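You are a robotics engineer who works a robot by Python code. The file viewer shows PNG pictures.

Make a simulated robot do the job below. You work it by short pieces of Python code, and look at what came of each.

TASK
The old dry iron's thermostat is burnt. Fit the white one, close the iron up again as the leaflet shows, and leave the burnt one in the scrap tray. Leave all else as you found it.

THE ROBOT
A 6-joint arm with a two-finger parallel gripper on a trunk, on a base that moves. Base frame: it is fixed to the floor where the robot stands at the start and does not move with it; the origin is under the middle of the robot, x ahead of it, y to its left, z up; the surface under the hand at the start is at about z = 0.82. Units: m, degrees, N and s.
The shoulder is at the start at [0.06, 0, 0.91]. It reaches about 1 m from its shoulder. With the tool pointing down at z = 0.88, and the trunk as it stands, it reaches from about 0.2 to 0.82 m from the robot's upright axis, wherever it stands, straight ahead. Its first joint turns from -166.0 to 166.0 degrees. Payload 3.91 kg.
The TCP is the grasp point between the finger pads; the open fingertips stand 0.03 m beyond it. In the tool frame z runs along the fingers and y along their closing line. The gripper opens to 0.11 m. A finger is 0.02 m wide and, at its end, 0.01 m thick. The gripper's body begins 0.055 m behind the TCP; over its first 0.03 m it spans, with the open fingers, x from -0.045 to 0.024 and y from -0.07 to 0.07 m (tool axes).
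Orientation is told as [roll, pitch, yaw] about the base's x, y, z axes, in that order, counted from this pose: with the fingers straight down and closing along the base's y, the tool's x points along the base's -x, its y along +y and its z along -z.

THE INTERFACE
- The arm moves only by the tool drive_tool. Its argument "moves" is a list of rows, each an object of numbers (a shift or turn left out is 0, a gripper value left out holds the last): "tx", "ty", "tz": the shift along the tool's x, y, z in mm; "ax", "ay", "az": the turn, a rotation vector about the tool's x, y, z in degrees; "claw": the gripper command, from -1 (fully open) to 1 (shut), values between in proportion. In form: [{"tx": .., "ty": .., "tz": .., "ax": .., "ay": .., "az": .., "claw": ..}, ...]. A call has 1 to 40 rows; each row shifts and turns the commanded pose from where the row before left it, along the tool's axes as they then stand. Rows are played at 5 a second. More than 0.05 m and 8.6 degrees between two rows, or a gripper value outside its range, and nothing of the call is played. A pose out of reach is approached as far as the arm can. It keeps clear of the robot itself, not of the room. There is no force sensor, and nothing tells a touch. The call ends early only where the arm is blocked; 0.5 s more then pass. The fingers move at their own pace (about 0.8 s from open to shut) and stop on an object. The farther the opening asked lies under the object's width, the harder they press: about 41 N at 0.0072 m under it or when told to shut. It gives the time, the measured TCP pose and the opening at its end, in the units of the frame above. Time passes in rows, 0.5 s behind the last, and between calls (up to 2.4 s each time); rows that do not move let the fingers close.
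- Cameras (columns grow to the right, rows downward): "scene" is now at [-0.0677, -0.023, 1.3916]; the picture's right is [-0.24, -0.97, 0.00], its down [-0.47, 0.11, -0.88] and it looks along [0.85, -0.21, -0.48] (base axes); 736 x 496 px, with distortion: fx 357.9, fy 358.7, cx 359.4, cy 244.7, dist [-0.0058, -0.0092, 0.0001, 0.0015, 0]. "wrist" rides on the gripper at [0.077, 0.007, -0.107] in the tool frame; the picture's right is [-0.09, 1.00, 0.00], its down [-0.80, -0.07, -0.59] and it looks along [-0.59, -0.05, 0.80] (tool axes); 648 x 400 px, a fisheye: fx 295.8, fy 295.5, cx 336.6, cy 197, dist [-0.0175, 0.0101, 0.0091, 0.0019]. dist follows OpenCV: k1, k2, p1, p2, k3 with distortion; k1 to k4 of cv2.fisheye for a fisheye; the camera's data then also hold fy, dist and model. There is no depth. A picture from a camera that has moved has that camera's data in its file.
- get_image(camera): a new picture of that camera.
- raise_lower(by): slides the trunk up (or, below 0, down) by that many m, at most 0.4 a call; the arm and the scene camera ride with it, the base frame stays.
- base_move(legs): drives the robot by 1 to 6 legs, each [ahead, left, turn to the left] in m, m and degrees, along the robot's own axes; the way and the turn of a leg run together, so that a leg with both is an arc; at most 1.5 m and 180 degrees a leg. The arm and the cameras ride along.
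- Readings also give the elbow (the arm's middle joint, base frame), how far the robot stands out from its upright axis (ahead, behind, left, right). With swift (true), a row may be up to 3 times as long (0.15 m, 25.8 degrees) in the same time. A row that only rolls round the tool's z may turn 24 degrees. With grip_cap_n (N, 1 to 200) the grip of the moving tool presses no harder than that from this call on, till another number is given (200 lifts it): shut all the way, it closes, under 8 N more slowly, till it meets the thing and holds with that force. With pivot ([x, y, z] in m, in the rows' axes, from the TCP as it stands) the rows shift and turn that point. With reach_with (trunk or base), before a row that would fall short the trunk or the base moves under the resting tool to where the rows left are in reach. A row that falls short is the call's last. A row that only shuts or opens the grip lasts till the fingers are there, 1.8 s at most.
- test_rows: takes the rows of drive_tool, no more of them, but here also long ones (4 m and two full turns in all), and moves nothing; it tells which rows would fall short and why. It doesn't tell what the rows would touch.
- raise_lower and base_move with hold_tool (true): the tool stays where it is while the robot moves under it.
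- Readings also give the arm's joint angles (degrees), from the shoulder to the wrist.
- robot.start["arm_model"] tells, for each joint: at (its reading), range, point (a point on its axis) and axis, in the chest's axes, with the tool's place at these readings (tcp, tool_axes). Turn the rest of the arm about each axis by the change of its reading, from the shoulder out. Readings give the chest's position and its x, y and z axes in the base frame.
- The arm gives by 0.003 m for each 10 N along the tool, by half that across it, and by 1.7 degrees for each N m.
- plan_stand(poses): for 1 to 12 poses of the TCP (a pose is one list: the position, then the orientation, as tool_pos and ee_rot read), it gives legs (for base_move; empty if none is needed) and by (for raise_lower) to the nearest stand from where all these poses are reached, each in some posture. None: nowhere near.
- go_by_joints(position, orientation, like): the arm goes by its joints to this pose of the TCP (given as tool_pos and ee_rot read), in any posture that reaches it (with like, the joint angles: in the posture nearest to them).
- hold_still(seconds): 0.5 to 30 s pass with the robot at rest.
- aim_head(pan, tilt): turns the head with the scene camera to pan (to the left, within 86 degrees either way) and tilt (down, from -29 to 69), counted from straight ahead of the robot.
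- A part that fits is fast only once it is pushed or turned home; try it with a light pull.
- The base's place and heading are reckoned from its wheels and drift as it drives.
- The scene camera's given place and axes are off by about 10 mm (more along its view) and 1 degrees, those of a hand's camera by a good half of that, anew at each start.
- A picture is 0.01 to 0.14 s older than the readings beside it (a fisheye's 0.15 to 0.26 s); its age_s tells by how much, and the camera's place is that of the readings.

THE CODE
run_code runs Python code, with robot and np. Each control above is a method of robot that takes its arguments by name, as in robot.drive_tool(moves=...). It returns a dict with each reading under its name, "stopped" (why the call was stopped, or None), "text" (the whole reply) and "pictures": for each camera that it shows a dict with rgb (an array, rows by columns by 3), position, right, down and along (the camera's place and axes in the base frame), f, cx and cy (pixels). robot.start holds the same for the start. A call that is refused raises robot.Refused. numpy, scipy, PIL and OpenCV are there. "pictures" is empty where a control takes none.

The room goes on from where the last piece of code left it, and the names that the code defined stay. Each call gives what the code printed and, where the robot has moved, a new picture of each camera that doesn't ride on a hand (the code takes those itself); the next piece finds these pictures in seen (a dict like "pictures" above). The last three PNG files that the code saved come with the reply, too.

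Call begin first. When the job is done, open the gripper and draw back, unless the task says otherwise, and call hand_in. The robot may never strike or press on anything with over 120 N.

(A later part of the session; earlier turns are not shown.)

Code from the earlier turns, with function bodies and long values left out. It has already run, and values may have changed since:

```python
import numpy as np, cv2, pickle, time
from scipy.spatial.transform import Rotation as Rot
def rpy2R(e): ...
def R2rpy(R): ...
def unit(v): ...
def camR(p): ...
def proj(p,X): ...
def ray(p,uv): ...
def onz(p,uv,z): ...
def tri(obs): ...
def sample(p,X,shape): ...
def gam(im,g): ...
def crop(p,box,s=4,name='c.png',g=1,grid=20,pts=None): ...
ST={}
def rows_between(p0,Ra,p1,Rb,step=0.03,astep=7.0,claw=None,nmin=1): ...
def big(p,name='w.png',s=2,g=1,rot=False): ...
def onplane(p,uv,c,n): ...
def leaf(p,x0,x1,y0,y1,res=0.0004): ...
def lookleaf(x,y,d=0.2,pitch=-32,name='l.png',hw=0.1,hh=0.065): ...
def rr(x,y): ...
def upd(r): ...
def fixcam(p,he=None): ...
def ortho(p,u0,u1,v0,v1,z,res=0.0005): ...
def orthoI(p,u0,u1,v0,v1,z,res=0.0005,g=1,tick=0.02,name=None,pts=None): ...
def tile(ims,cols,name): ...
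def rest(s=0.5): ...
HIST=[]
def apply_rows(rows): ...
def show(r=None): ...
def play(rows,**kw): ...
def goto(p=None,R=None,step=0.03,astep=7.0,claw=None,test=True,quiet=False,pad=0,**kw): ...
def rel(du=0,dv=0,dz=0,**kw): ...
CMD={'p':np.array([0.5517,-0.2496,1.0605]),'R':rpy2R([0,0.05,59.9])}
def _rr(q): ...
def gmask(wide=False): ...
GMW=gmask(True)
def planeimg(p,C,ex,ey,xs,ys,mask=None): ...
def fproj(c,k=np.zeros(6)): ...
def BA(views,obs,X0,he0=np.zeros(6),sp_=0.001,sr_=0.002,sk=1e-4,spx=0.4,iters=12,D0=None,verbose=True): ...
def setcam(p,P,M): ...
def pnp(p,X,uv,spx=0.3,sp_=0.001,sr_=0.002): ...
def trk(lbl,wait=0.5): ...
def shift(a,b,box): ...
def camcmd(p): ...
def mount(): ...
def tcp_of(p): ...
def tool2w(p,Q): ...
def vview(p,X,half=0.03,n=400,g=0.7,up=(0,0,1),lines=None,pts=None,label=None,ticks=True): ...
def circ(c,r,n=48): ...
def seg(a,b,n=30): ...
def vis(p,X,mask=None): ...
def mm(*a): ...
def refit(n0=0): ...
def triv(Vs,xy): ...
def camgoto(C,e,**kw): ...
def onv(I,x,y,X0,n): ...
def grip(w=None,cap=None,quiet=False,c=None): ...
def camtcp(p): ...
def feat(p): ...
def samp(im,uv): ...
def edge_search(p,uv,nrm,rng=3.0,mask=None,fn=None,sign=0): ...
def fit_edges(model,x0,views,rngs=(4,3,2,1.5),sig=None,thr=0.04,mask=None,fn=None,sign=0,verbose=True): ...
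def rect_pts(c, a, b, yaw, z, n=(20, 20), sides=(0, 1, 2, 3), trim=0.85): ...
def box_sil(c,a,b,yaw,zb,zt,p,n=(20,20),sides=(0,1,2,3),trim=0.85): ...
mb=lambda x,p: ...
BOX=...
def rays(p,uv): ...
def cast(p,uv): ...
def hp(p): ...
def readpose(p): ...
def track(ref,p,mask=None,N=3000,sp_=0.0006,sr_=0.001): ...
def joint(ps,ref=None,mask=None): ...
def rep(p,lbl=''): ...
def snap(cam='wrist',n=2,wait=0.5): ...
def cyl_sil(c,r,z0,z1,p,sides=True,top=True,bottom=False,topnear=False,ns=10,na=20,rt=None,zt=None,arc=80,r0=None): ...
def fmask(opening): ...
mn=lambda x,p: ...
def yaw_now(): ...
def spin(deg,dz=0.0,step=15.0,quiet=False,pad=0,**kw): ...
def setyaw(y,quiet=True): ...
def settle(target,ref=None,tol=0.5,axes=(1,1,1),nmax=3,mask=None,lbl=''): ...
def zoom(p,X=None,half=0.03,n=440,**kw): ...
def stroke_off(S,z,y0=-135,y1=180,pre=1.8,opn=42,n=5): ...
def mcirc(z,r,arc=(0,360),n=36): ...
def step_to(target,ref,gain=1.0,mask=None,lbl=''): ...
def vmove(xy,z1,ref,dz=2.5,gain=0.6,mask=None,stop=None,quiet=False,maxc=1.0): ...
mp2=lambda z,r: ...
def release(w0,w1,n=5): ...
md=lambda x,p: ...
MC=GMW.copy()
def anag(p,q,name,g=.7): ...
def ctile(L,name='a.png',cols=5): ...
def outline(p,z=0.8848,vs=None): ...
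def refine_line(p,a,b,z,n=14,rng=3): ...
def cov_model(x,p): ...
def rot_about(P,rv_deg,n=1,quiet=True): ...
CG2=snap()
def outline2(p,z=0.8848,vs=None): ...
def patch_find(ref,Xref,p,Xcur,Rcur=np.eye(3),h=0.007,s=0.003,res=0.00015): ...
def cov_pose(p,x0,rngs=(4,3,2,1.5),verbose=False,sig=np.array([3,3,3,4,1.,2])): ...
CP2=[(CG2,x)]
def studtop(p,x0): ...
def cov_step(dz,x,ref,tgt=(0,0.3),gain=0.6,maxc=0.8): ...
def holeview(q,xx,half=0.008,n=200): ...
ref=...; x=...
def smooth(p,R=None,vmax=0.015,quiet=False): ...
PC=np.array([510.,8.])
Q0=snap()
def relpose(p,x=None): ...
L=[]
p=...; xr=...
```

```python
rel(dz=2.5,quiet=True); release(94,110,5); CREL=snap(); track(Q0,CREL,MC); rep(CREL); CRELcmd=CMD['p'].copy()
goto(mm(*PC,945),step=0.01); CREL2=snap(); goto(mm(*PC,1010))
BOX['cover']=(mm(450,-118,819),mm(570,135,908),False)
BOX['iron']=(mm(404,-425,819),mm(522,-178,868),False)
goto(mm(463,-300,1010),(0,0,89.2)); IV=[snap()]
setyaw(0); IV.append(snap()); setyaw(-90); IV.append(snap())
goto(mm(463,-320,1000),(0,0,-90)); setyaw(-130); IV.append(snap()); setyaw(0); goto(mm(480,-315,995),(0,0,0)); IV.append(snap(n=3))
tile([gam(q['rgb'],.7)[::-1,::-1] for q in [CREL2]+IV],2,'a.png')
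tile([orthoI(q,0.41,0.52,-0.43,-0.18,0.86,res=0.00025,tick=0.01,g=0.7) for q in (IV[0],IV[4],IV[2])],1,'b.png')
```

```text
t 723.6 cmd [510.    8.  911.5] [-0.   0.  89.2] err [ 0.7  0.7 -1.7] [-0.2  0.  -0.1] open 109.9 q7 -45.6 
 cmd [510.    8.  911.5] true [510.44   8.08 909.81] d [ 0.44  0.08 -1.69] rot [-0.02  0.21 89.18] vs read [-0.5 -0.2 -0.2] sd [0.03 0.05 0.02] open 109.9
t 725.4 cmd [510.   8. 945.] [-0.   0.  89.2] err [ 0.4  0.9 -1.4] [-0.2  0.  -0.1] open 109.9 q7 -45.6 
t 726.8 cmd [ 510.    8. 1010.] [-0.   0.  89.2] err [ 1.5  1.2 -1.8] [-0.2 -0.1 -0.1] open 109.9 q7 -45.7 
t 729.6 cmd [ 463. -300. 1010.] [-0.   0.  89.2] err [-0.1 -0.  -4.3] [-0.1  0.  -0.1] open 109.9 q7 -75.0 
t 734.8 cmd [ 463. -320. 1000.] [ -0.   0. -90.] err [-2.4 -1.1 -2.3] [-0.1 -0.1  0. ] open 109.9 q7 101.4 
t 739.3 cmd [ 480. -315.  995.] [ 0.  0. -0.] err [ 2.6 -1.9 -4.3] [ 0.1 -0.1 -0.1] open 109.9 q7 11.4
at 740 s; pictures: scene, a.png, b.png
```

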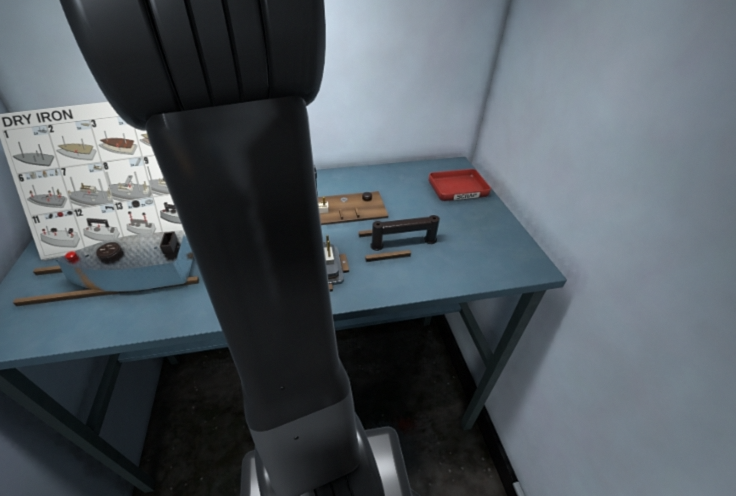

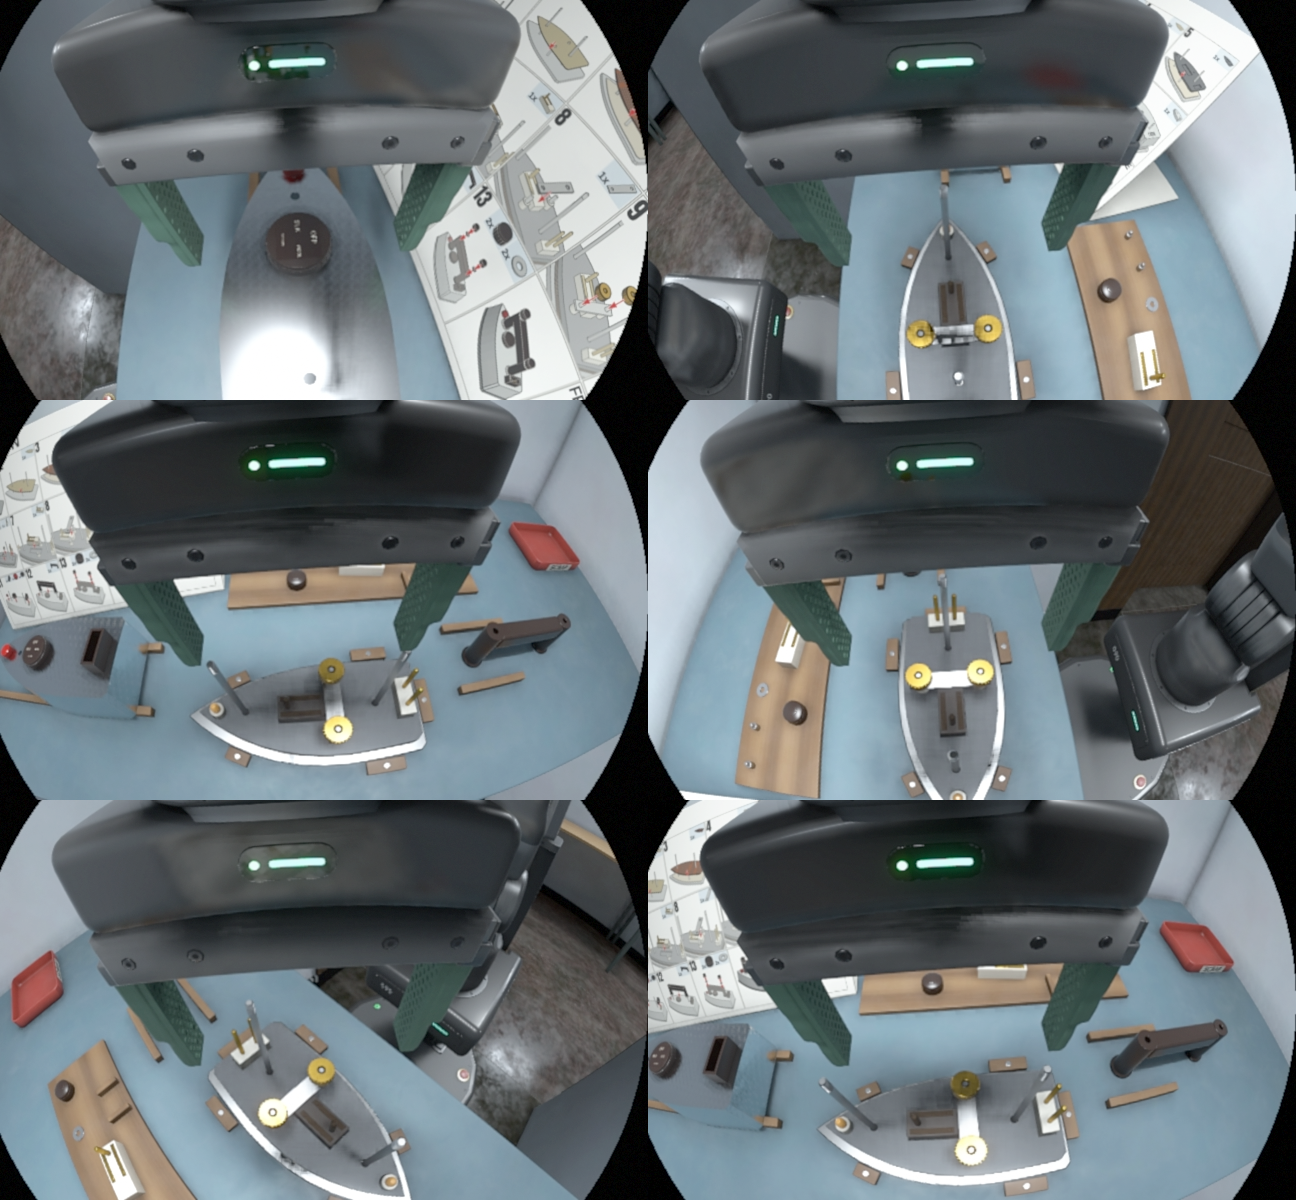

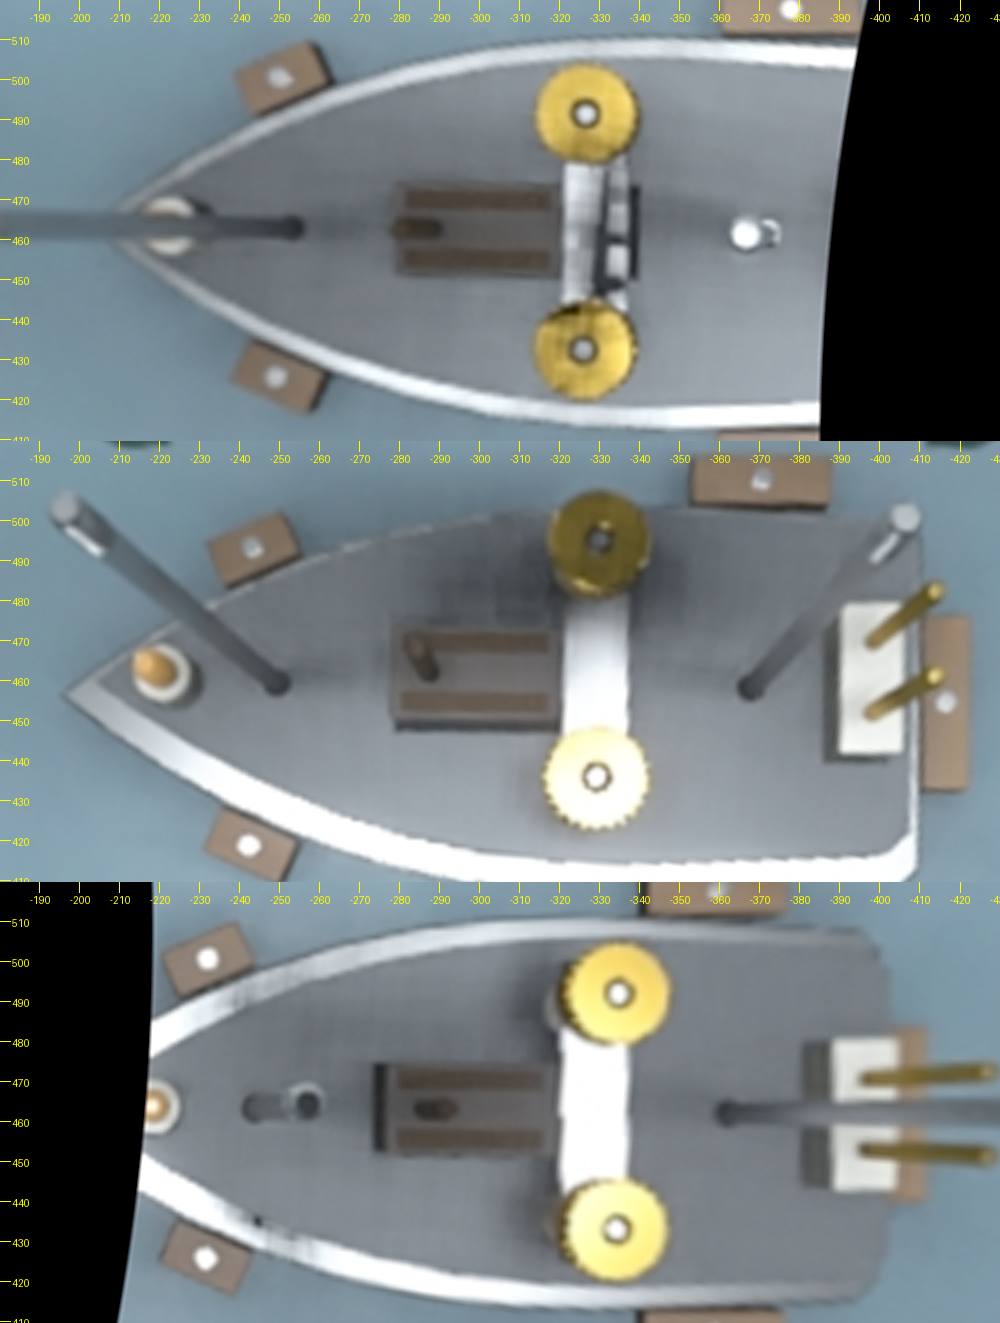

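```python
HIST[:]=HIST[-9:]; refit()
mbn=lambda x,p: mcirc(0,0,(80,280),30)(x,p)
BN=[fit_edges(mbn,[c[0],c[1],12,872],IV,rngs=(4,3,2,1.5),sig=[3,3,1,4]) for c in ((491,-330),(433.7,-329.5))]
p=IV[4]
edge=seg(mm(24,-70,-55),mm(24,70,-55),30)
crop(p,(80,120,620,300),2.5,'a.png',g=.6,pts=proj(p,tool2w(p,np.vstack([edge,seg(mm(24,-70,-85),mm(24,70,-85),30)]))))
goto(mm(440,-310,1010),(0,0,0)); goto(mm(410,-310,975),(0,-35,0)); A5=snap(n=3)
I=vview(A5,mm(462,-315,862),(0.06,0.04),1200,lines=[circ(mm(b[0],b[1],b[3]),b[2]/1000) for b in BN]); I.save('b.png'); VA5=I
```

```text
refit n 9 rot [-0.0754 -0.0698 -0.0777] shift [ 0.0375 -0.298  -3.0778]
fit [ 490.38 -328.92   11.41  873.94] sd [0.08 0.07 0.1  0.36] n/med [(24, 0.37), (30, 0.12), (30, 0.13), (27, 0.51), (30, 0.19)]
fit [ 434.54 -328.47   11.78  872.73] sd [0.07 0.07 0.09 0.37] n/med [(24, 0.52), (28, 0.13), (30, 0.13), (27, 0.85), (28, 0.25)]
t 740.7 cmd [ 440. -310. 1010.] [-0.  0.  0.] err [ 1.2 -0.3  0. ] [ 0.1 -0.2 -0.1] open 109.9 q7 13.5 
t 742.3 cmd [ 410. -310.  975.] [ -0. -35.   0.] err [-0.2  1.4  1.5] [-0.  -0.2 -0.1] open 109.9 q7 38.8
at 743 s; pictures: scene, a.png, b.png
```

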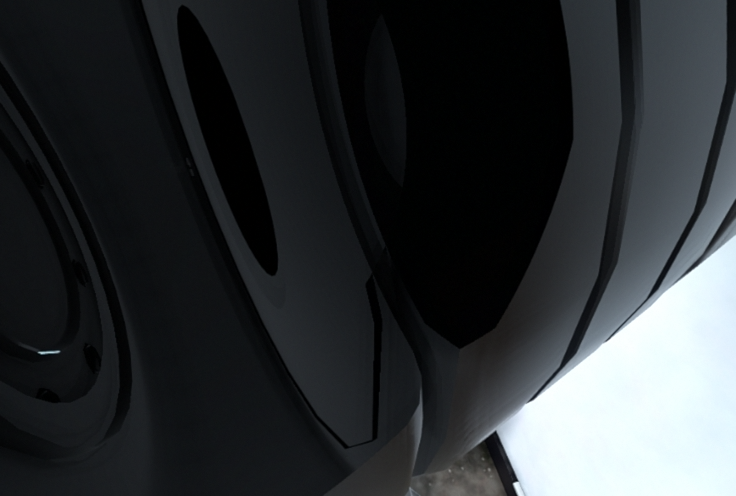

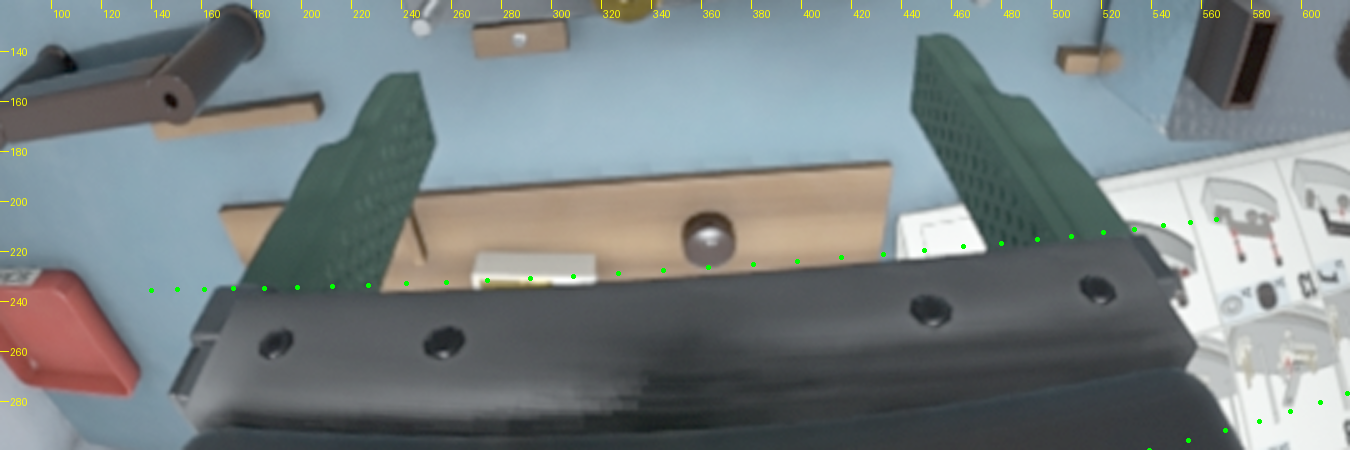

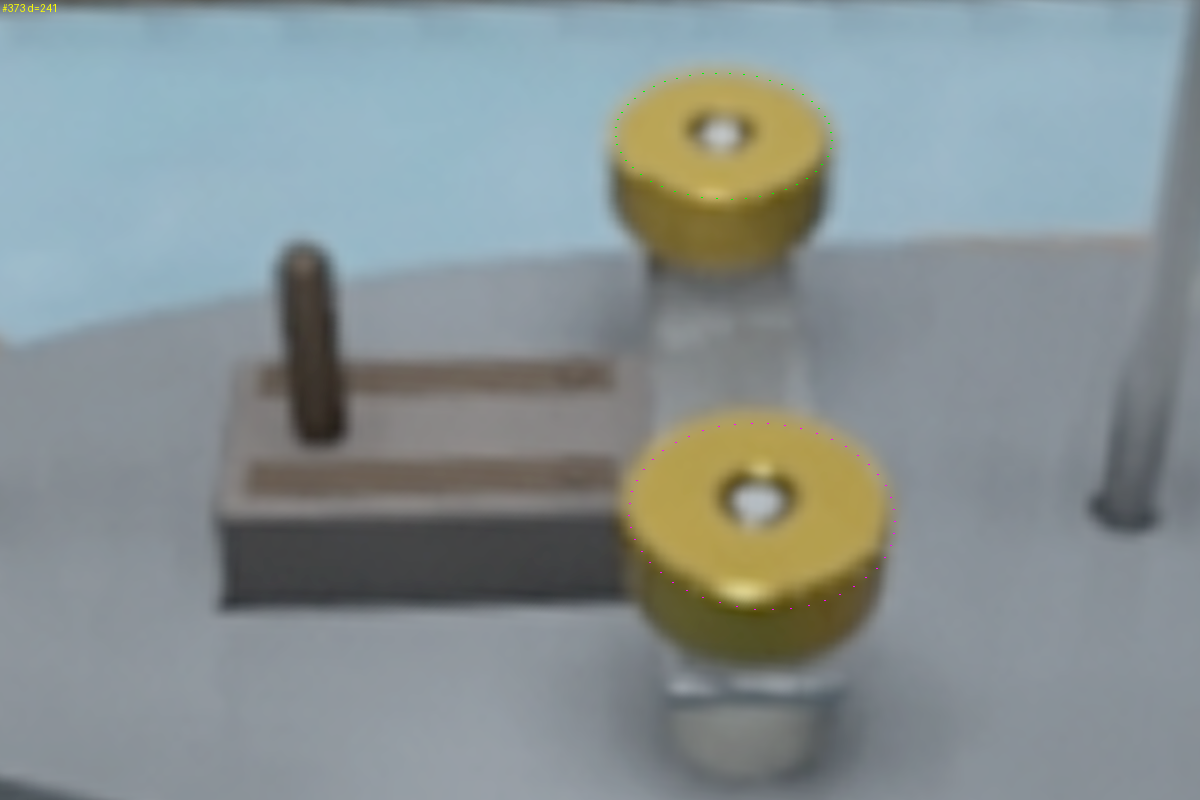

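```python
I=VA5
for nm,q,u in [('nutB top c',(757,500),434.5),('nutB bottom near',(752,665),422.8),('nutA top c',(720,133),490.4),('nutA bottom near',(718,272),478.6),('strap end top',(755,682),426.5),('strap end bot',(755,703),426.5),('spacer bottom',(745,778),427.5),('therm top near',(400,515),451),('therm bot near',(400,606),451),('therm top far',(400,358),475),('spindle top',(304,243),464),('spindle base',(320,432),463),('stud base',(1127,512),462.3)]:
    print(nm,np.round(onv(I,q[0],q[1],mm(u,0,0),[1,0,0])*1000,1))
goto(mm(440,-310,1010),(0,0,0))
BA_=np.array([490.4,-328.9]); BB_=np.array([434.5,-328.5])
grip(36); setyaw(56); goto(mm(*BA_,1005),(0,0,56)); goto(mm(*BA_,915),step=0.015); R1=snap(); R1['mask']=fmask(R1['open'])
mb1=mcirc(873.3,11.8,(80,280),30)
xa=fit_edges(mb1,[*BA_,11.8],[R1],rngs=(4,3,2,1.5),sig=[3,3,.3]); rep(R1)
big(R1,'a.png',rot=True,g=.7); vview(R1,mm(*BA_,870),0.025,500,lines=[mb1(xa,R1)[0]]).save('b.png')
```

```text
nutB top c [ 434.5 -328.   874.3]
nutB bottom near [ 422.8 -327.   865.7]
nutA top c [ 490.4 -328.6  874. ]
nutA bottom near [ 478.6 -327.9  864.7]
strap end top [ 426.5 -327.9  859.2]
strap end bot [ 426.5 -328.   856.4]
spacer bottom [ 427.5 -327.6  844.6]
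therm top near [ 451.  -295.1  857.2]
therm bot near [ 451.  -294.4  844.4]
therm top far [ 475.  -294.4  856.8]
spindle top [ 464.  -286.9  881. ]
spindle base [ 463.  -286.7  857.5]
stud base [ 462.3 -370.7  844.3]
t 744.3 cmd [ 440. -310. 1010.] [ 0. -0.  0.] err [ 0.3 -1.  -0.6] [ 0.3  0.3 -0.1] open 109.9 q7 13.3 
t 745.2 cmd [ 440. -310. 1010.] [ 0. -0.  0.] err [-0.5 -0.5 -1.1] [ 0.3 -0.1 -0.1] open 35.9 q7 13.4 
t 747.1 cmd [ 490.4 -328.9 1005. ] [-0.  0. 56.] err [ 2.8 -0.7  2.2] [0.3 0.1 0. ] open 35.9 q7 -46.8 
t 748.6 cmd [ 490.4 -328.9  915. ] [-0.  0. 56.] err [ 0.3 -0.1 -0.5] [ 0.2 -0.   0. ] open 35.9 q7 -46.6 
fit [ 490.24 -328.07   11.7 ] sd [0.12 0.14 0.1 ] n/med [(30, 0.13)]
 cmd [ 490.4 -328.9  915. ] true [ 490.35 -328.8   914.84] d [-0.05  0.1  -0.16] rot [ 0.07 -0.19 55.98] vs read [0. 0. 0.] sd [0. 0. 0.] open 35.9
at 749 s; pictures: scene, a.png, b.png
```

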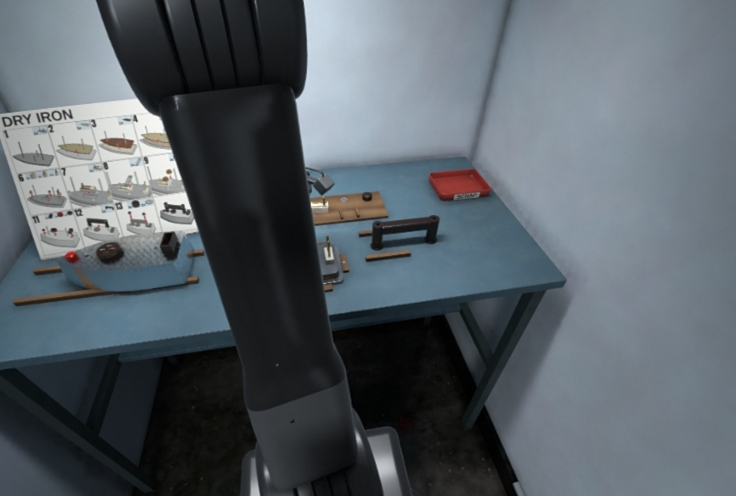

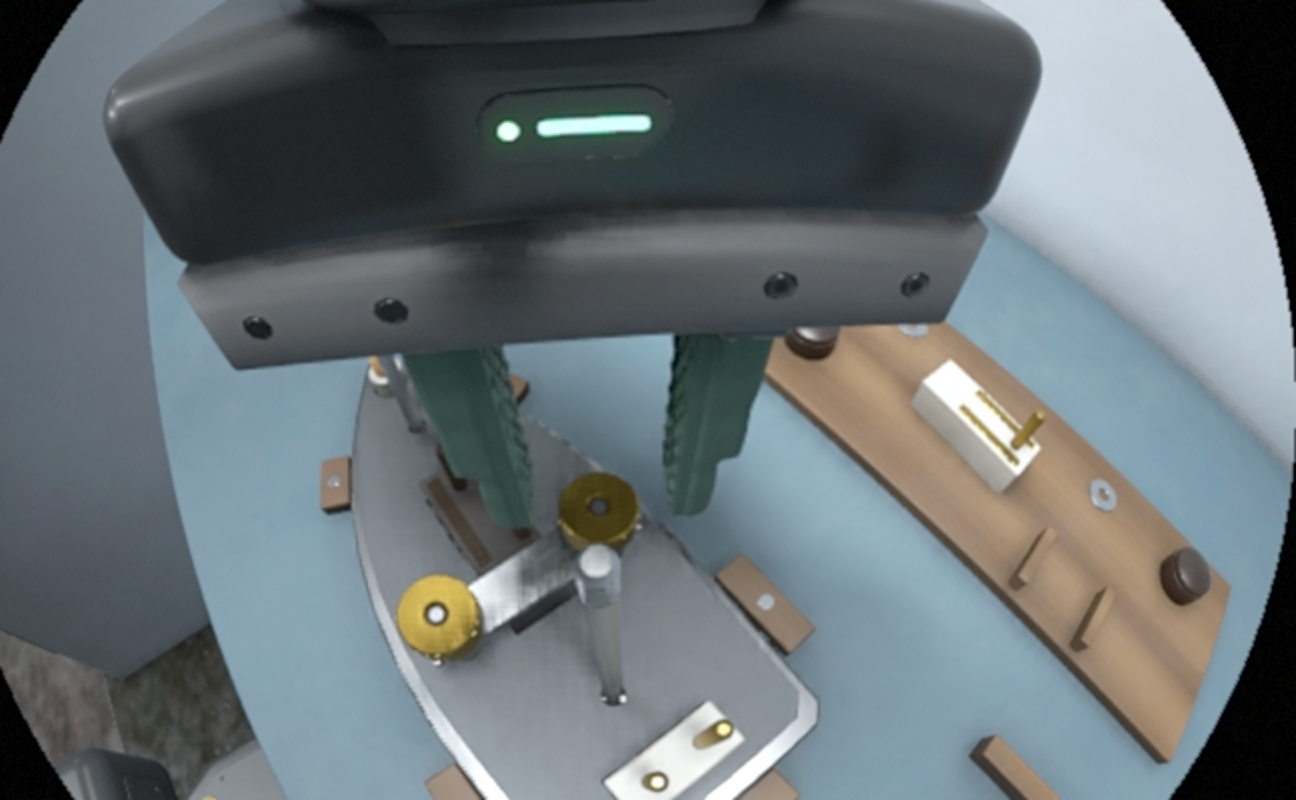

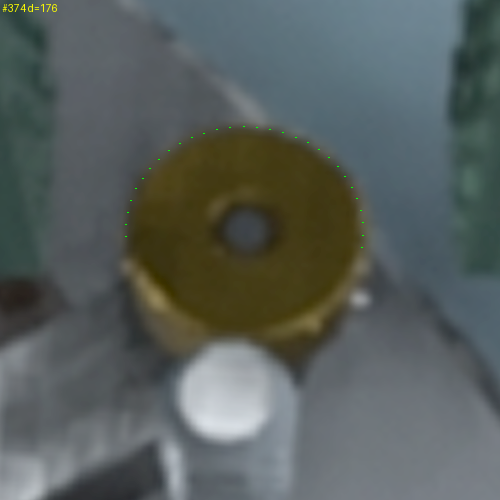

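```python
BA_=np.array([490.3,-328.5])
goto(mm(*BA_,898.5),step=0.006); p=settle(mm(*BA_,898),R1,tol=0.5); BAcmd=CMD['p'].copy()
spin(30,step=10); spin(18,step=6); a=snap(); spin(-78,step=15); spin(-18,step=6); b=snap()
tile([gam(q['rgb'],.7)[::-1,::-1] for q in (a,b)],2,'a.png')
```

```text
t 750.0 cmd [ 490.3 -328.5  898.5] [-0.  0. 56.] err [ 0.1 -0.1 -0.1] [ 0.2 -0.   0. ] open 35.9 q7 -46.6 
 cmd [ 489.8 -328.4  897.2] true [ 490.65 -328.13  897.73] d [0.81 0.26 0.54] rot [ 0.15 -0.17 55.98] vs read [ 0.2 -0.1  0.5] sd [0.08 0.09 0.05] open 35.9
t 754.6 cmd [ 489.8 -328.4  897.2] [ 0.  0. 86.] err [ 1.1 -1.7  0.2] [ 0.1 -0.2  0.3] open 35.9 q7 -76.8 
t 755.5 cmd [ 489.8 -328.4  897.2] [ -0.  -0. 104.] err [-0.3  0.3  0.1] [0.1 0.  0. ] open 35.9 q7 -94.6 
t 757.5 cmd [ 489.8 -328.4  897.2] [-0.  0. 26.] err [-0.7  0.1  0.9] [ 0.   0.1 -0. ] open 35.9 q7 -16.4 
t 758.6 cmd [ 489.8 -328.4  897.2] [-0.  0.  8.] err [-0.2  0.7  0. ] [-0.1  0.4  0.2] open 35.9 q7 1.5
at 759 s; pictures: scene, a.png
```

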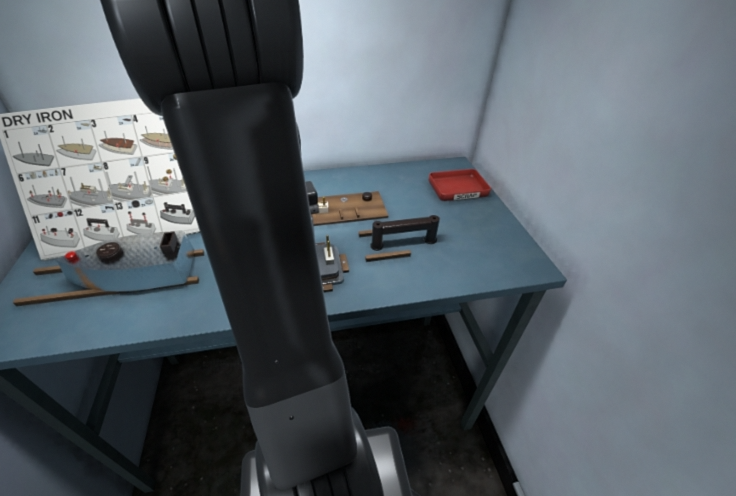

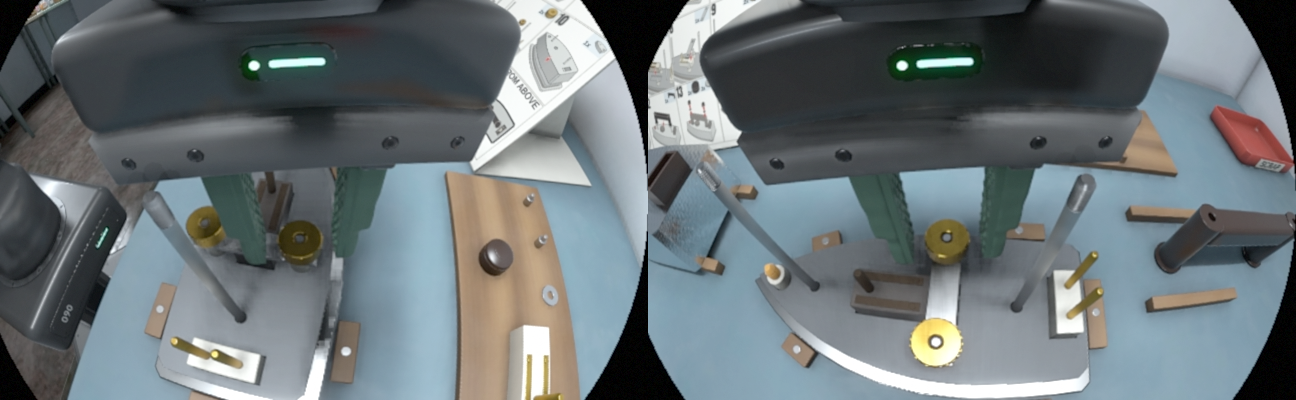

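```python
def short_off(base,y0,y1,k0,k1,pitch=1.0,opn=32):
    for k in range(k0,k1):
        z=base[2]+k*(y1-y0)/360*pitch/1000
        setyaw(y0); goto(np.r_[base[:2],z],quiet=True); grip(0,quiet=True); o=ST['open']
        spin(y1-y0,step=20,quiet=True,pad=1)
        c=snap(n=1); rel(dz=2.3,quiet=True); d=snap(n=1); track(c,d); f=(tcp_of(d)[0][2]-tcp_of(c)[0][2])*1000
        print(k,'open %.1f'%(o*1000),'follows %.2f'%f,'z %.1f'%(tcp_of(c)[0][2]*1000))
        if f>0.6: return True,k,d
        rel(dz=-2.0,quiet=True); grip(opn,quiet=True)
    return False,k,d
free,k,d=short_off(BAcmd,8,104,0,8)
tile([zoom(d)],1,'a.png')
```

```text
0 open 21.9 follows 0.01 z 896.8
1 open 22.3 follows 0.01 z 897.1
2 open 22.5 follows 0.01 z 898.1
3 open 22.2 follows -0.02 z 897.6
4 open 21.5 follows -0.01 z 898.8
5 open 21.8 follows 0.02 z 899.4
6 open 22.3 follows 0.02 z 899.9
7 open 22.4 follows 0.03 z 899.9
at 812 s; pictures: scene, a.png
```

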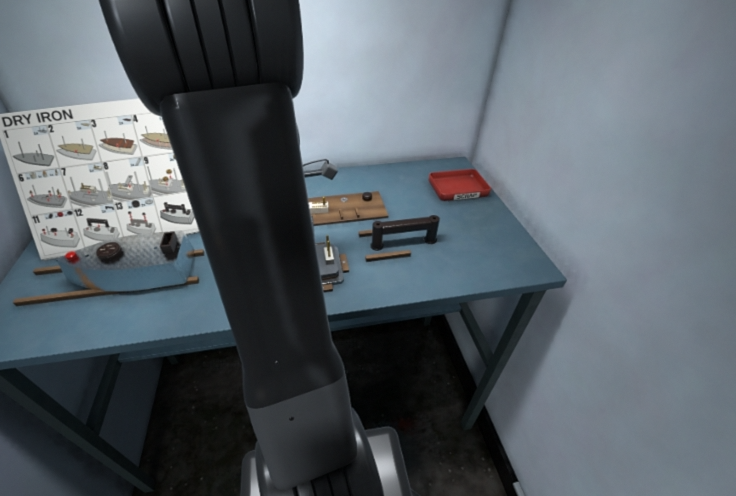

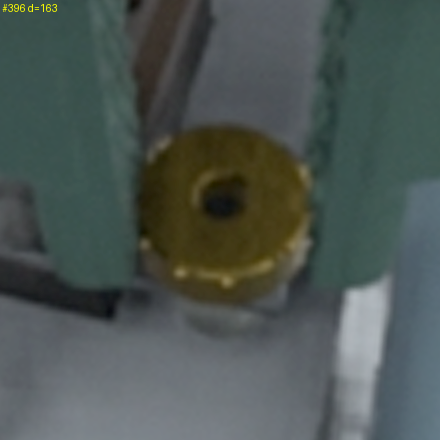

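```python
free,k,d=short_off(BAcmd,8,104,8,18)
tile([zoom(d)],1,'a.png'); print(free,k)
```

```text
8 open 21.7 follows 0.02 z 899.4
9 open 21.9 follows 0.02 z 899.0
10 open 21.8 follows 0.00 z 899.6
11 open 22.3 follows 0.01 z 901.2
12 open 22.4 follows 0.01 z 901.9
13 open 22.1 follows 0.03 z 901.9
14 open 22.0 follows 0.05 z 901.0
15 open 22.2 follows 2.17 z 901.3
True 15
at 864 s; pictures: scene, a.png
```

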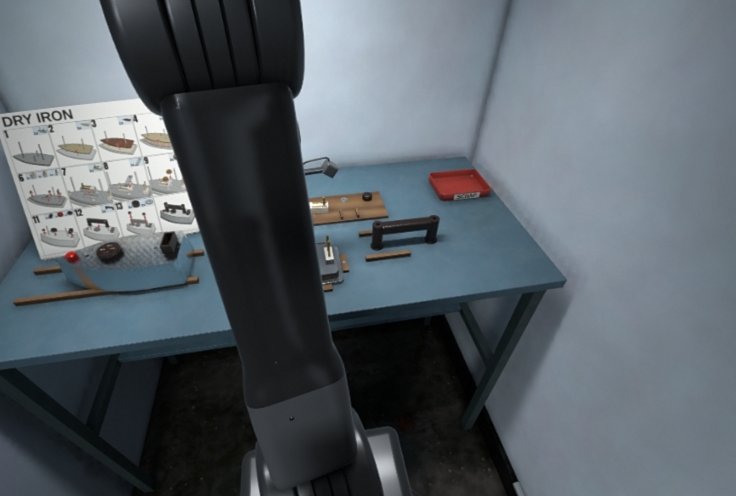

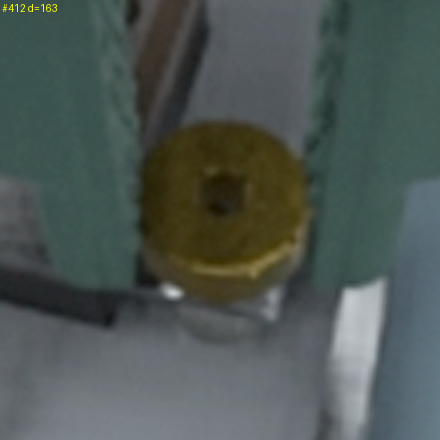

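```python
HBA=d; axy=tcp_of(d)[0][:2]*1000; rep(d)
MN=GMW.copy(); MN[100:200,300:400]=0
APATH=[d]+vmove(axy,918,d,dz=2.5,stop=2.5,gain=0.5,mask=MN)
rel(dz=12,step=0.006); APATH.append(snap()); track(d,APATH[-1],MN)
goto(mm(490,-328.5,1012),step=0.02); PBA=np.array([632.,-538.])
setyaw(90); goto(mm(*PBA,1012),(0,0,90)); goto(mm(*PBA,875)); Q0=snap()
ps=vmove(PBA,860,Q0,dz=1.6,stop=1.3,gain=0.3,mask=MN)
tile([zoom(q) for q in (APATH[-2],APATH[-1],ps[-1])],3,'a.png')
```

```text
cmd [ 489.8 -328.4  903.5] true [ 490.42 -329.28  903.44] d [ 0.58 -0.89 -0.06] rot [  0.06  -0.06 103.87] vs read [-0.6 -0.8  1. ] sd [0.04 0.05 0.02] open 22.2
cmd z 905.9 true [ 490.27 -329.05  904.95] d [ 0.4 -0.7 -1. ] lag 0.9 rot [ -0.   -0.  103.9] open 22.2
cmd z 908.3 true [ 490.34 -329.66  907.62] d [ 0.4 -1.2 -0.7] lag 0.7 rot [  0.1  -0.2 103.9] open 22.2
cmd z 910.8 true [ 490.16 -329.42  911.13] d [ 0.2 -1.1  0.4] lag -0.4 rot [ -0.   -0.  103.9] open 22.2
cmd z 913.2 true [ 489.63 -329.98  913.33] d [-0.5 -1.7  0.1] lag -0.2 rot [ -0.   -0.  103.8] open 22.2
cmd z 915.6 true [ 490.59 -328.76  915.69] d [ 0.1 -0.9  0.1] lag -0.1 rot [ -0.   -0.  103.8] open 22.2
cmd z 918.1 true [ 491.54 -329.6   917.74] d [ 1.1 -1.4 -0.3] lag 0.3 rot [ -0.1   0.  103.8] open 22.2
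t 870.7 cmd [ 490.4 -328.2  930.1] [ -0.   0. 104.] err [1.2 1.2 0.3] [-0.1 -0.   0. ] open 22.2 q7 -94.3 
t 872.6 cmd [ 490.  -328.5 1012. ] [ -0.   0. 104.] err [-0.5 -0.5  1. ] [-0.1 -0.  -0.1] open 22.2 q7 -94.4 
t 875.9 cmd [ 632. -538. 1012.] [ 0.  0. 90.] err [0.1 0.3 0.3] [-0.   0.1  0.2] open 22.2 q7 -103.3 
t 877.4 cmd [ 632. -538.  875.] [ 0.  0. 90.] err [-2.5  2.   2.1] [-0.   0.1  0.2] open 22.2 q7 -103.2 
cmd z 873.5 true [ 631.29 -537.45  875.7 ] d [-1.5  0.9  2.2] lag -0.5 rot [ 0.1 -0.  90.2] open 22.2
cmd z 872.0 true [ 632.16 -537.94  873.73] d [-0.8  0.6  1.7] lag -1.0 rot [ 0.1 -0.  90.2] open 22.2
cmd z 870.6 true [ 632.97 -538.43  871.77] d [0.  0.1 1.2] lag -1.5 rot [ 0.1 -0.  90.2] open 22.2
cmd z 869.1 true [ 632.81 -538.68  870.74] d [ 0.2 -0.3  1.7] lag -1.1 rot [ 0.1 -0.  90.2] open 22.2
cmd z 867.6 true [ 632.73 -538.99  868.84] d [ 0.3 -0.8  1.2] lag -1.5 rot [ 0.1 -0.  90.2] open 22.2
cmd z 866.1 true [ 631.78 -538.07  866.79] d [-0.4 -0.2  0.6] lag -2.1 rot [ 0.   0.  90.2] open 22.2
cmd z 864.7 true [ 631.64 -538.37  865.82] d [-0.6 -0.5  1.2] lag -1.6 rot [ 0.1  0.  90.2] open 22.2
cmd z 863.2 true [ 631.73 -537.65  864.84] d [-0.6  0.1  1.7] lag -1.1 rot [ 0.1 -0.  90.2] open 22.2
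cmd z 861.7 true [ 632.4  -538.03  864.13] d [-0.  -0.1  2.4] lag -0.3 rot [ 0.  -0.  90.2] open 22.2
cmd z 860.2 true [ 632.34 -538.03  864.1 ] d [ 0.  -0.2  3.9] lag 1.1 rot [-0.1 -0.  90.2] open 22.2
cmd z 858.8 true [ 632.49 -538.07  864.15] d [ 0.3 -0.2  5.4] lag 2.7 rot [ 0.  -0.  90.2] open 22.2
lag: stop
at 889 s; pictures: scene, a.png
```

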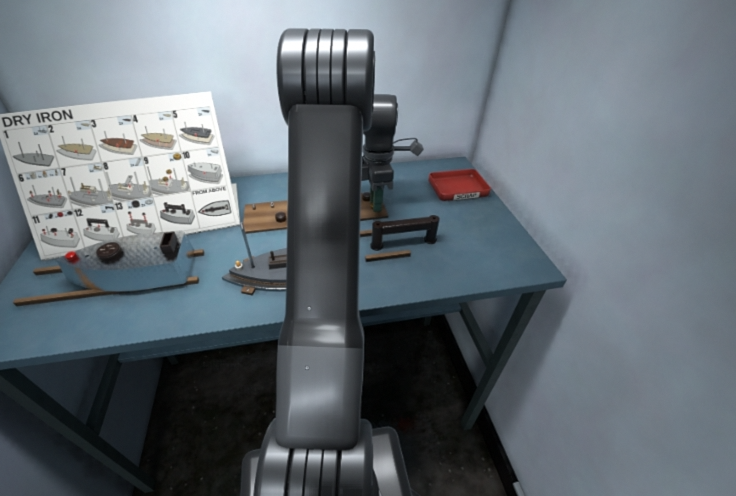

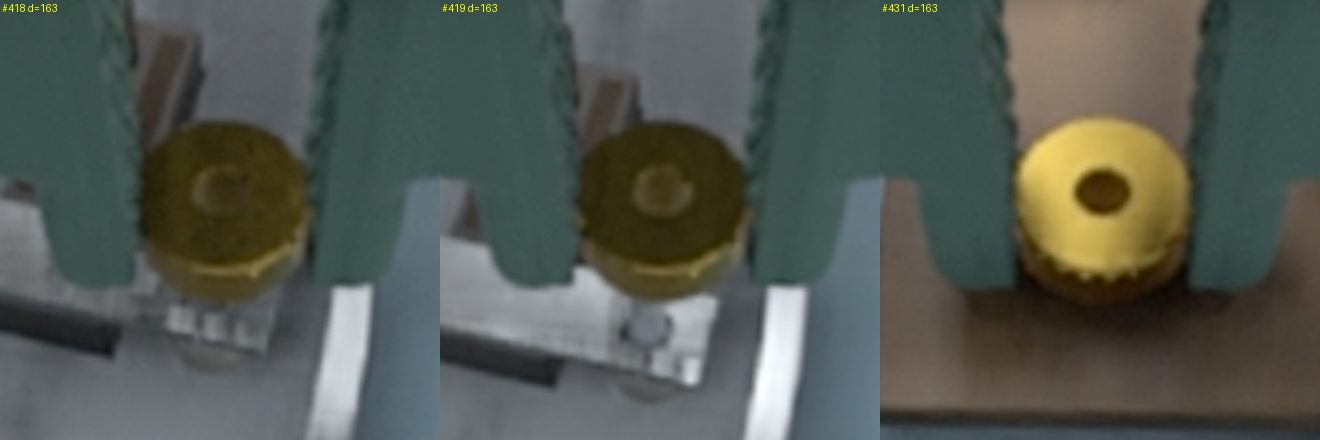

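```python
rel(dz=3.5,quiet=True); release(18,36,5); a=snap(); rel(dz=25,step=0.01); b=snap(); RELA=b
BOX['bnA']=(mm(618,-552,819),mm(646,-524,842),False)
goto(mm(*PBA,1010)); goto(mm(*BB_,1010)); setyaw(123.6); goto(mm(*BB_,915),(0,0,123.6),step=0.015); R1=snap(); R1['mask']=fmask(R1['open'])
xb_=fit_edges(mb1,[*BB_,11.8],[R1],rngs=(4,3,2,1.5),sig=[3,3,.3]); rep(R1)
BB_=(xb_[:2]+BB_)/2
goto(mm(*BB_,898.5),step=0.006); p=settle(mm(*xb_[:2],898),R1,tol=0.5); BBcmd=CMD['p'].copy()
spin(30,step=10); spin(18,step=6); c=snap(); spin(-78,step=15); spin(-18,step=6); d=snap()
tile([gam(q['rgb'],.7)[::-1,::-1] for q in (b,p,c,d)],2,'a.png')
```

```text
t 891.1 cmd [ 632.2 -537.9  862.3] [ 0.  0. 90.] err [1.3 1.  0.2] [ 0.2 -0.2  0.2] open 36.1 q7 -103.4 
t 892.6 cmd [ 632.2 -537.9  887.3] [ 0.  0. 90.] err [-0.7  0.3  0.8] [ 0.2 -0.3  0.2] open 36.1 q7 -103.5 
t 894.6 cmd [ 632. -538. 1010.] [ 0.  0. 90.] err [-0.2 -0.3  0.2] [ 0.2 -0.2  0.2] open 36.1 q7 -103.4 
t 897.8 cmd [ 434.5 -328.5 1010. ] [ 0.  0. 90.] err [-1.  -3.1  1.5] [ 0.2 -0.2  0.2] open 36.1 q7 -79.7 
t 900.6 cmd [ 434.5 -328.5  915. ] [  0.    0.  123.6] err [ 2.   0.4 -1.9] [ 0.1 -0.1 -0. ] open 36.1 q7 -112.8 
fit [ 434.86 -328.33   11.88] sd [0.11 0.16 0.11] n/med [(30, 0.18)]
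 cmd [ 434.5 -328.5  915. ] true [ 436.31 -328.83  913.47] d [ 1.81 -0.33 -1.53] rot [ -0.09  -0.03 123.61] vs read [0. 0. 0.] sd [0. 0. 0.] open 36.1
t 902.0 cmd [ 434.7 -328.4  898.5] [  0.    0.  123.6] err [ 1.4  0.7 -0.5] [ 0.1 -0.1 -0. ] open 36.1 q7 -112.7 
 cmd [ 433.9 -327.5  898.4] true [ 435.17 -327.55  897.88] d [ 1.24 -0.02 -0.51] rot [ -0.04  -0.07 123.63] vs read [ 0.6  0.2 -0.3] sd [0.1  0.05 0.03] open 36.1
t 906.7 cmd [ 433.9 -327.5  898.4] [  0.    0.  153.6] err [0.8 0.4 1.4] [0.1 0.2 0.3] open 36.1 q7 -142.7 
t 907.7 cmd [ 433.9 -327.5  898.4] [  0.    0.  171.6] err [ 0.9 -0.1 -0.3] [-0.  -0.3  0.3] open 36.1 q7 -160.5 
t 909.9 cmd [ 433.9 -327.5  898.4] [ 0.  -0.  93.6] err [ 1.3 -0.4  0. ] [ 0.1  0.  -0.1] open 36.1 q7 -82.5 
t 910.9 cmd [ 433.9 -327.5  898.4] [-0.   0.  75.6] err [ 0.9 -0.3  0.1] [ 0.   0.1 -0.1] open 36.1 q7 -64.3
at 911 s; pictures: scene, a.png
```

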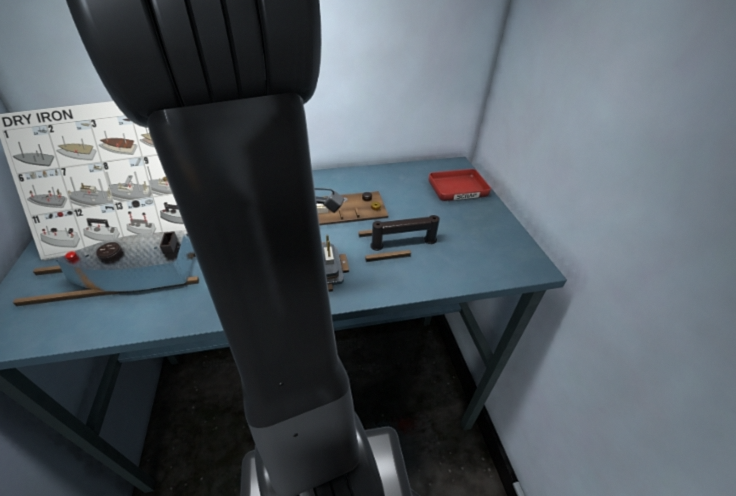

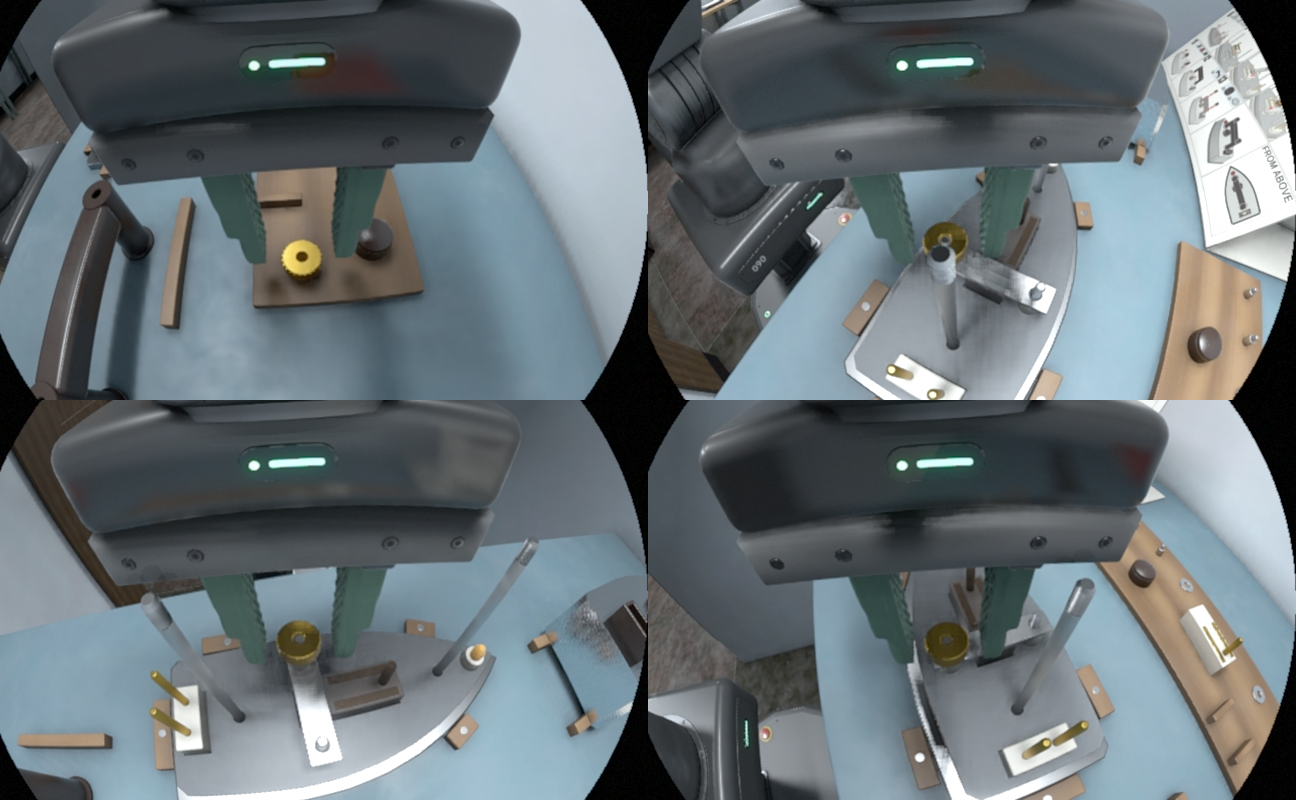

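```python
BBcmd=BBcmd+mm(-0.3,-0.4,-0.3)
free,k,d=short_off(BBcmd,75.6,171.6,0,18)
tile([zoom(d)],1,'a.png'); print(free,k)
```

```text
0 open 22.1 follows 0.07 z 898.2
1 open 21.7 follows 0.09 z 898.0
2 open 21.9 follows 0.01 z 898.7
3 open 22.3 follows 0.09 z 899.6
4 open 21.9 follows 0.04 z 899.8
5 open 21.9 follows -0.02 z 899.7
6 open 21.8 follows 0.05 z 900.1
7 open 22.3 follows 0.03 z 899.8
8 open 22.0 follows 0.08 z 900.1
9 open 22.2 follows 0.03 z 900.2
10 open 21.9 follows 0.06 z 900.6
11 open 22.1 follows -0.01 z 902.1
12 open 22.8 follows 0.02 z 902.3
13 open 22.1 follows 0.02 z 902.2
14 open 22.1 follows 0.05 z 902.5
15 open 21.7 follows 0.55 z 903.2
16 open 22.1 follows 2.22 z 903.6
True 16
at 1025 s; pictures: scene, a.png
```

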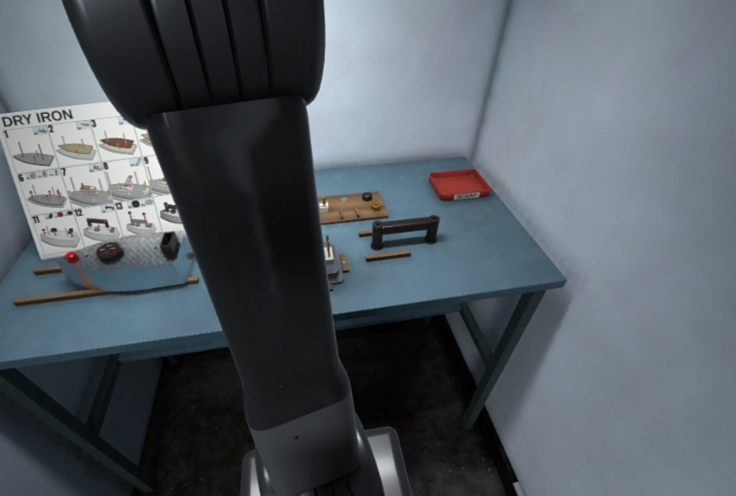

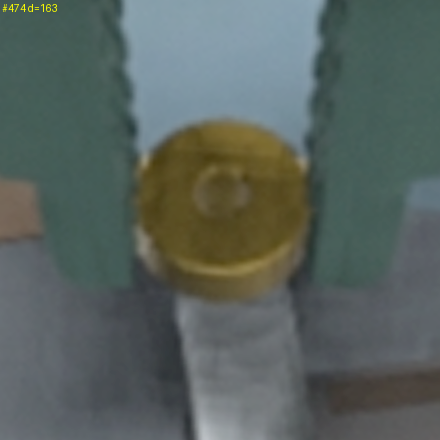

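```python
HBB=d; bxy=tcp_of(d)[0][:2]*1000; rep(d)
BPATH=[d]+vmove(bxy,920,d,dz=2.5,stop=2.5,gain=0.5,mask=MN,quiet=True)
rel(dz=12,step=0.006)
goto(mm(434,-328,1012),step=0.02); PBB=np.array([632.,-612.])
setyaw(90); goto(mm(*PBB,1012),(0,0,90)); goto(mm(*PBB,868)); Q0=snap()
ps=vmove(PBB,855,Q0,dz=1.6,stop=2.0,gain=0.3,mask=MN)
```

```text
cmd [ 433.6 -327.9  904.7] true [ 434.7  -328.82  905.79] d [ 1.07 -0.9   1.14] rot [ -0.13  -0.03 171.69] vs read [-0.5 -0.4 -0.8] sd [0.07 0.08 0.03] open 22.1
t 1032.1 cmd [ 433.5 -328.3  930.9] [ -0.    0.  171.6] err [-0.6  0.3  0.2] [ 0.2 -0.1  0.2] open 22.1 q7 -160.8 
t 1033.7 cmd [ 434. -328. 1012.] [ -0.    0.  171.6] err [-0.7  1.1 -0.5] [ 0.2 -0.   0.2] open 22.1 q7 -160.6 
t 1038.4 cmd [ 632. -612. 1012.] [ 0.  0. 90.] err [ 2.1 -1.1 -0.6] [ 0.2 -0.1  0.2] open 22.1 q7 -109.9 
t 1039.9 cmd [ 632. -612.  868.] [ 0.  0. 90.] err [ 2.1 -0.   0.4] [ 0.2 -0.1  0.2] open 22.1 q7 -110.0 
cmd z 866.5 true [ 633.73 -612.2   867.15] d [ 2.2 -0.4  0.7] lag -0.0 rot [-0.  -0.2 90.2] open 22.1
cmd z 865.0 true [ 632.5  -611.31  865.29] d [1.5 0.4 0.3] lag -0.4 rot [-0.  -0.2 90.2] open 22.1
cmd z 863.4 true [ 632.48 -610.92  863.79] d [1.6 1.  0.4] lag -0.3 rot [-0.  -0.1 90.2] open 22.1
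cmd z 861.9 true [ 632.15 -611.49  862.72] d [1.4 0.8 0.8] lag 0.1 rot [-0.  -0.2 90.1] open 22.1
cmd z 860.4 true [ 632.29 -612.13  861.64] d [1.6 0.3 1.2] lag 0.6 rot [-0.  -0.2 90.1] open 22.1
cmd z 858.9 true [ 632.93 -612.83  859.57] d [ 2.3 -0.5  0.7] lag 0.0 rot [-0.  -0.2 90.1] open 22.1
cmd z 857.4 true [ 633.08 -612.52  858.48] d [ 2.8 -0.4  1.1] lag 0.4 rot [-0.  -0.2 90.1] open 22.1
cmd z 855.8 true [ 632.08 -611.47  857.33] d [2.1 0.5 1.5] lag 0.8 rot [-0.  -0.2 90.1] open 22.1
cmd z 854.3 true [ 631.24 -611.22  856.44] d [1.3 0.9 2.1] lag 1.4 rot [-0.  -0.2 90.1] open 22.1
at 1050 s; pictures: scene
```

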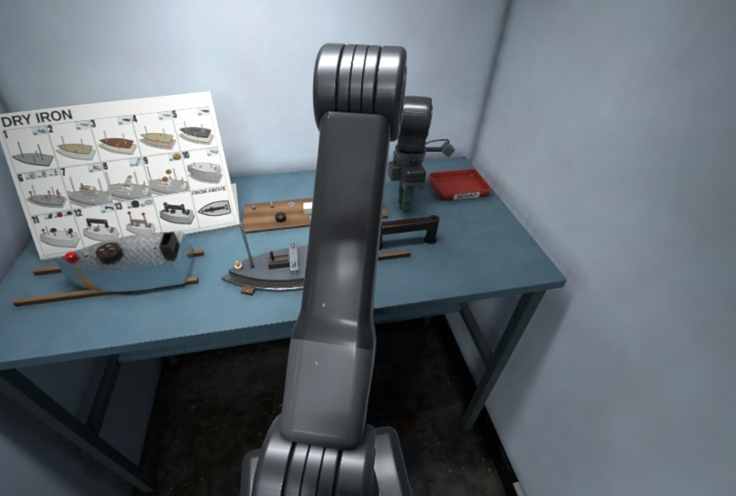

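```python
tile([zoom(q,half=0.022,n=330) for q in [HBB,Q0]+ps[3:]],4,'a.png')
```

```text
at 1050 s; pictures: a.png
```

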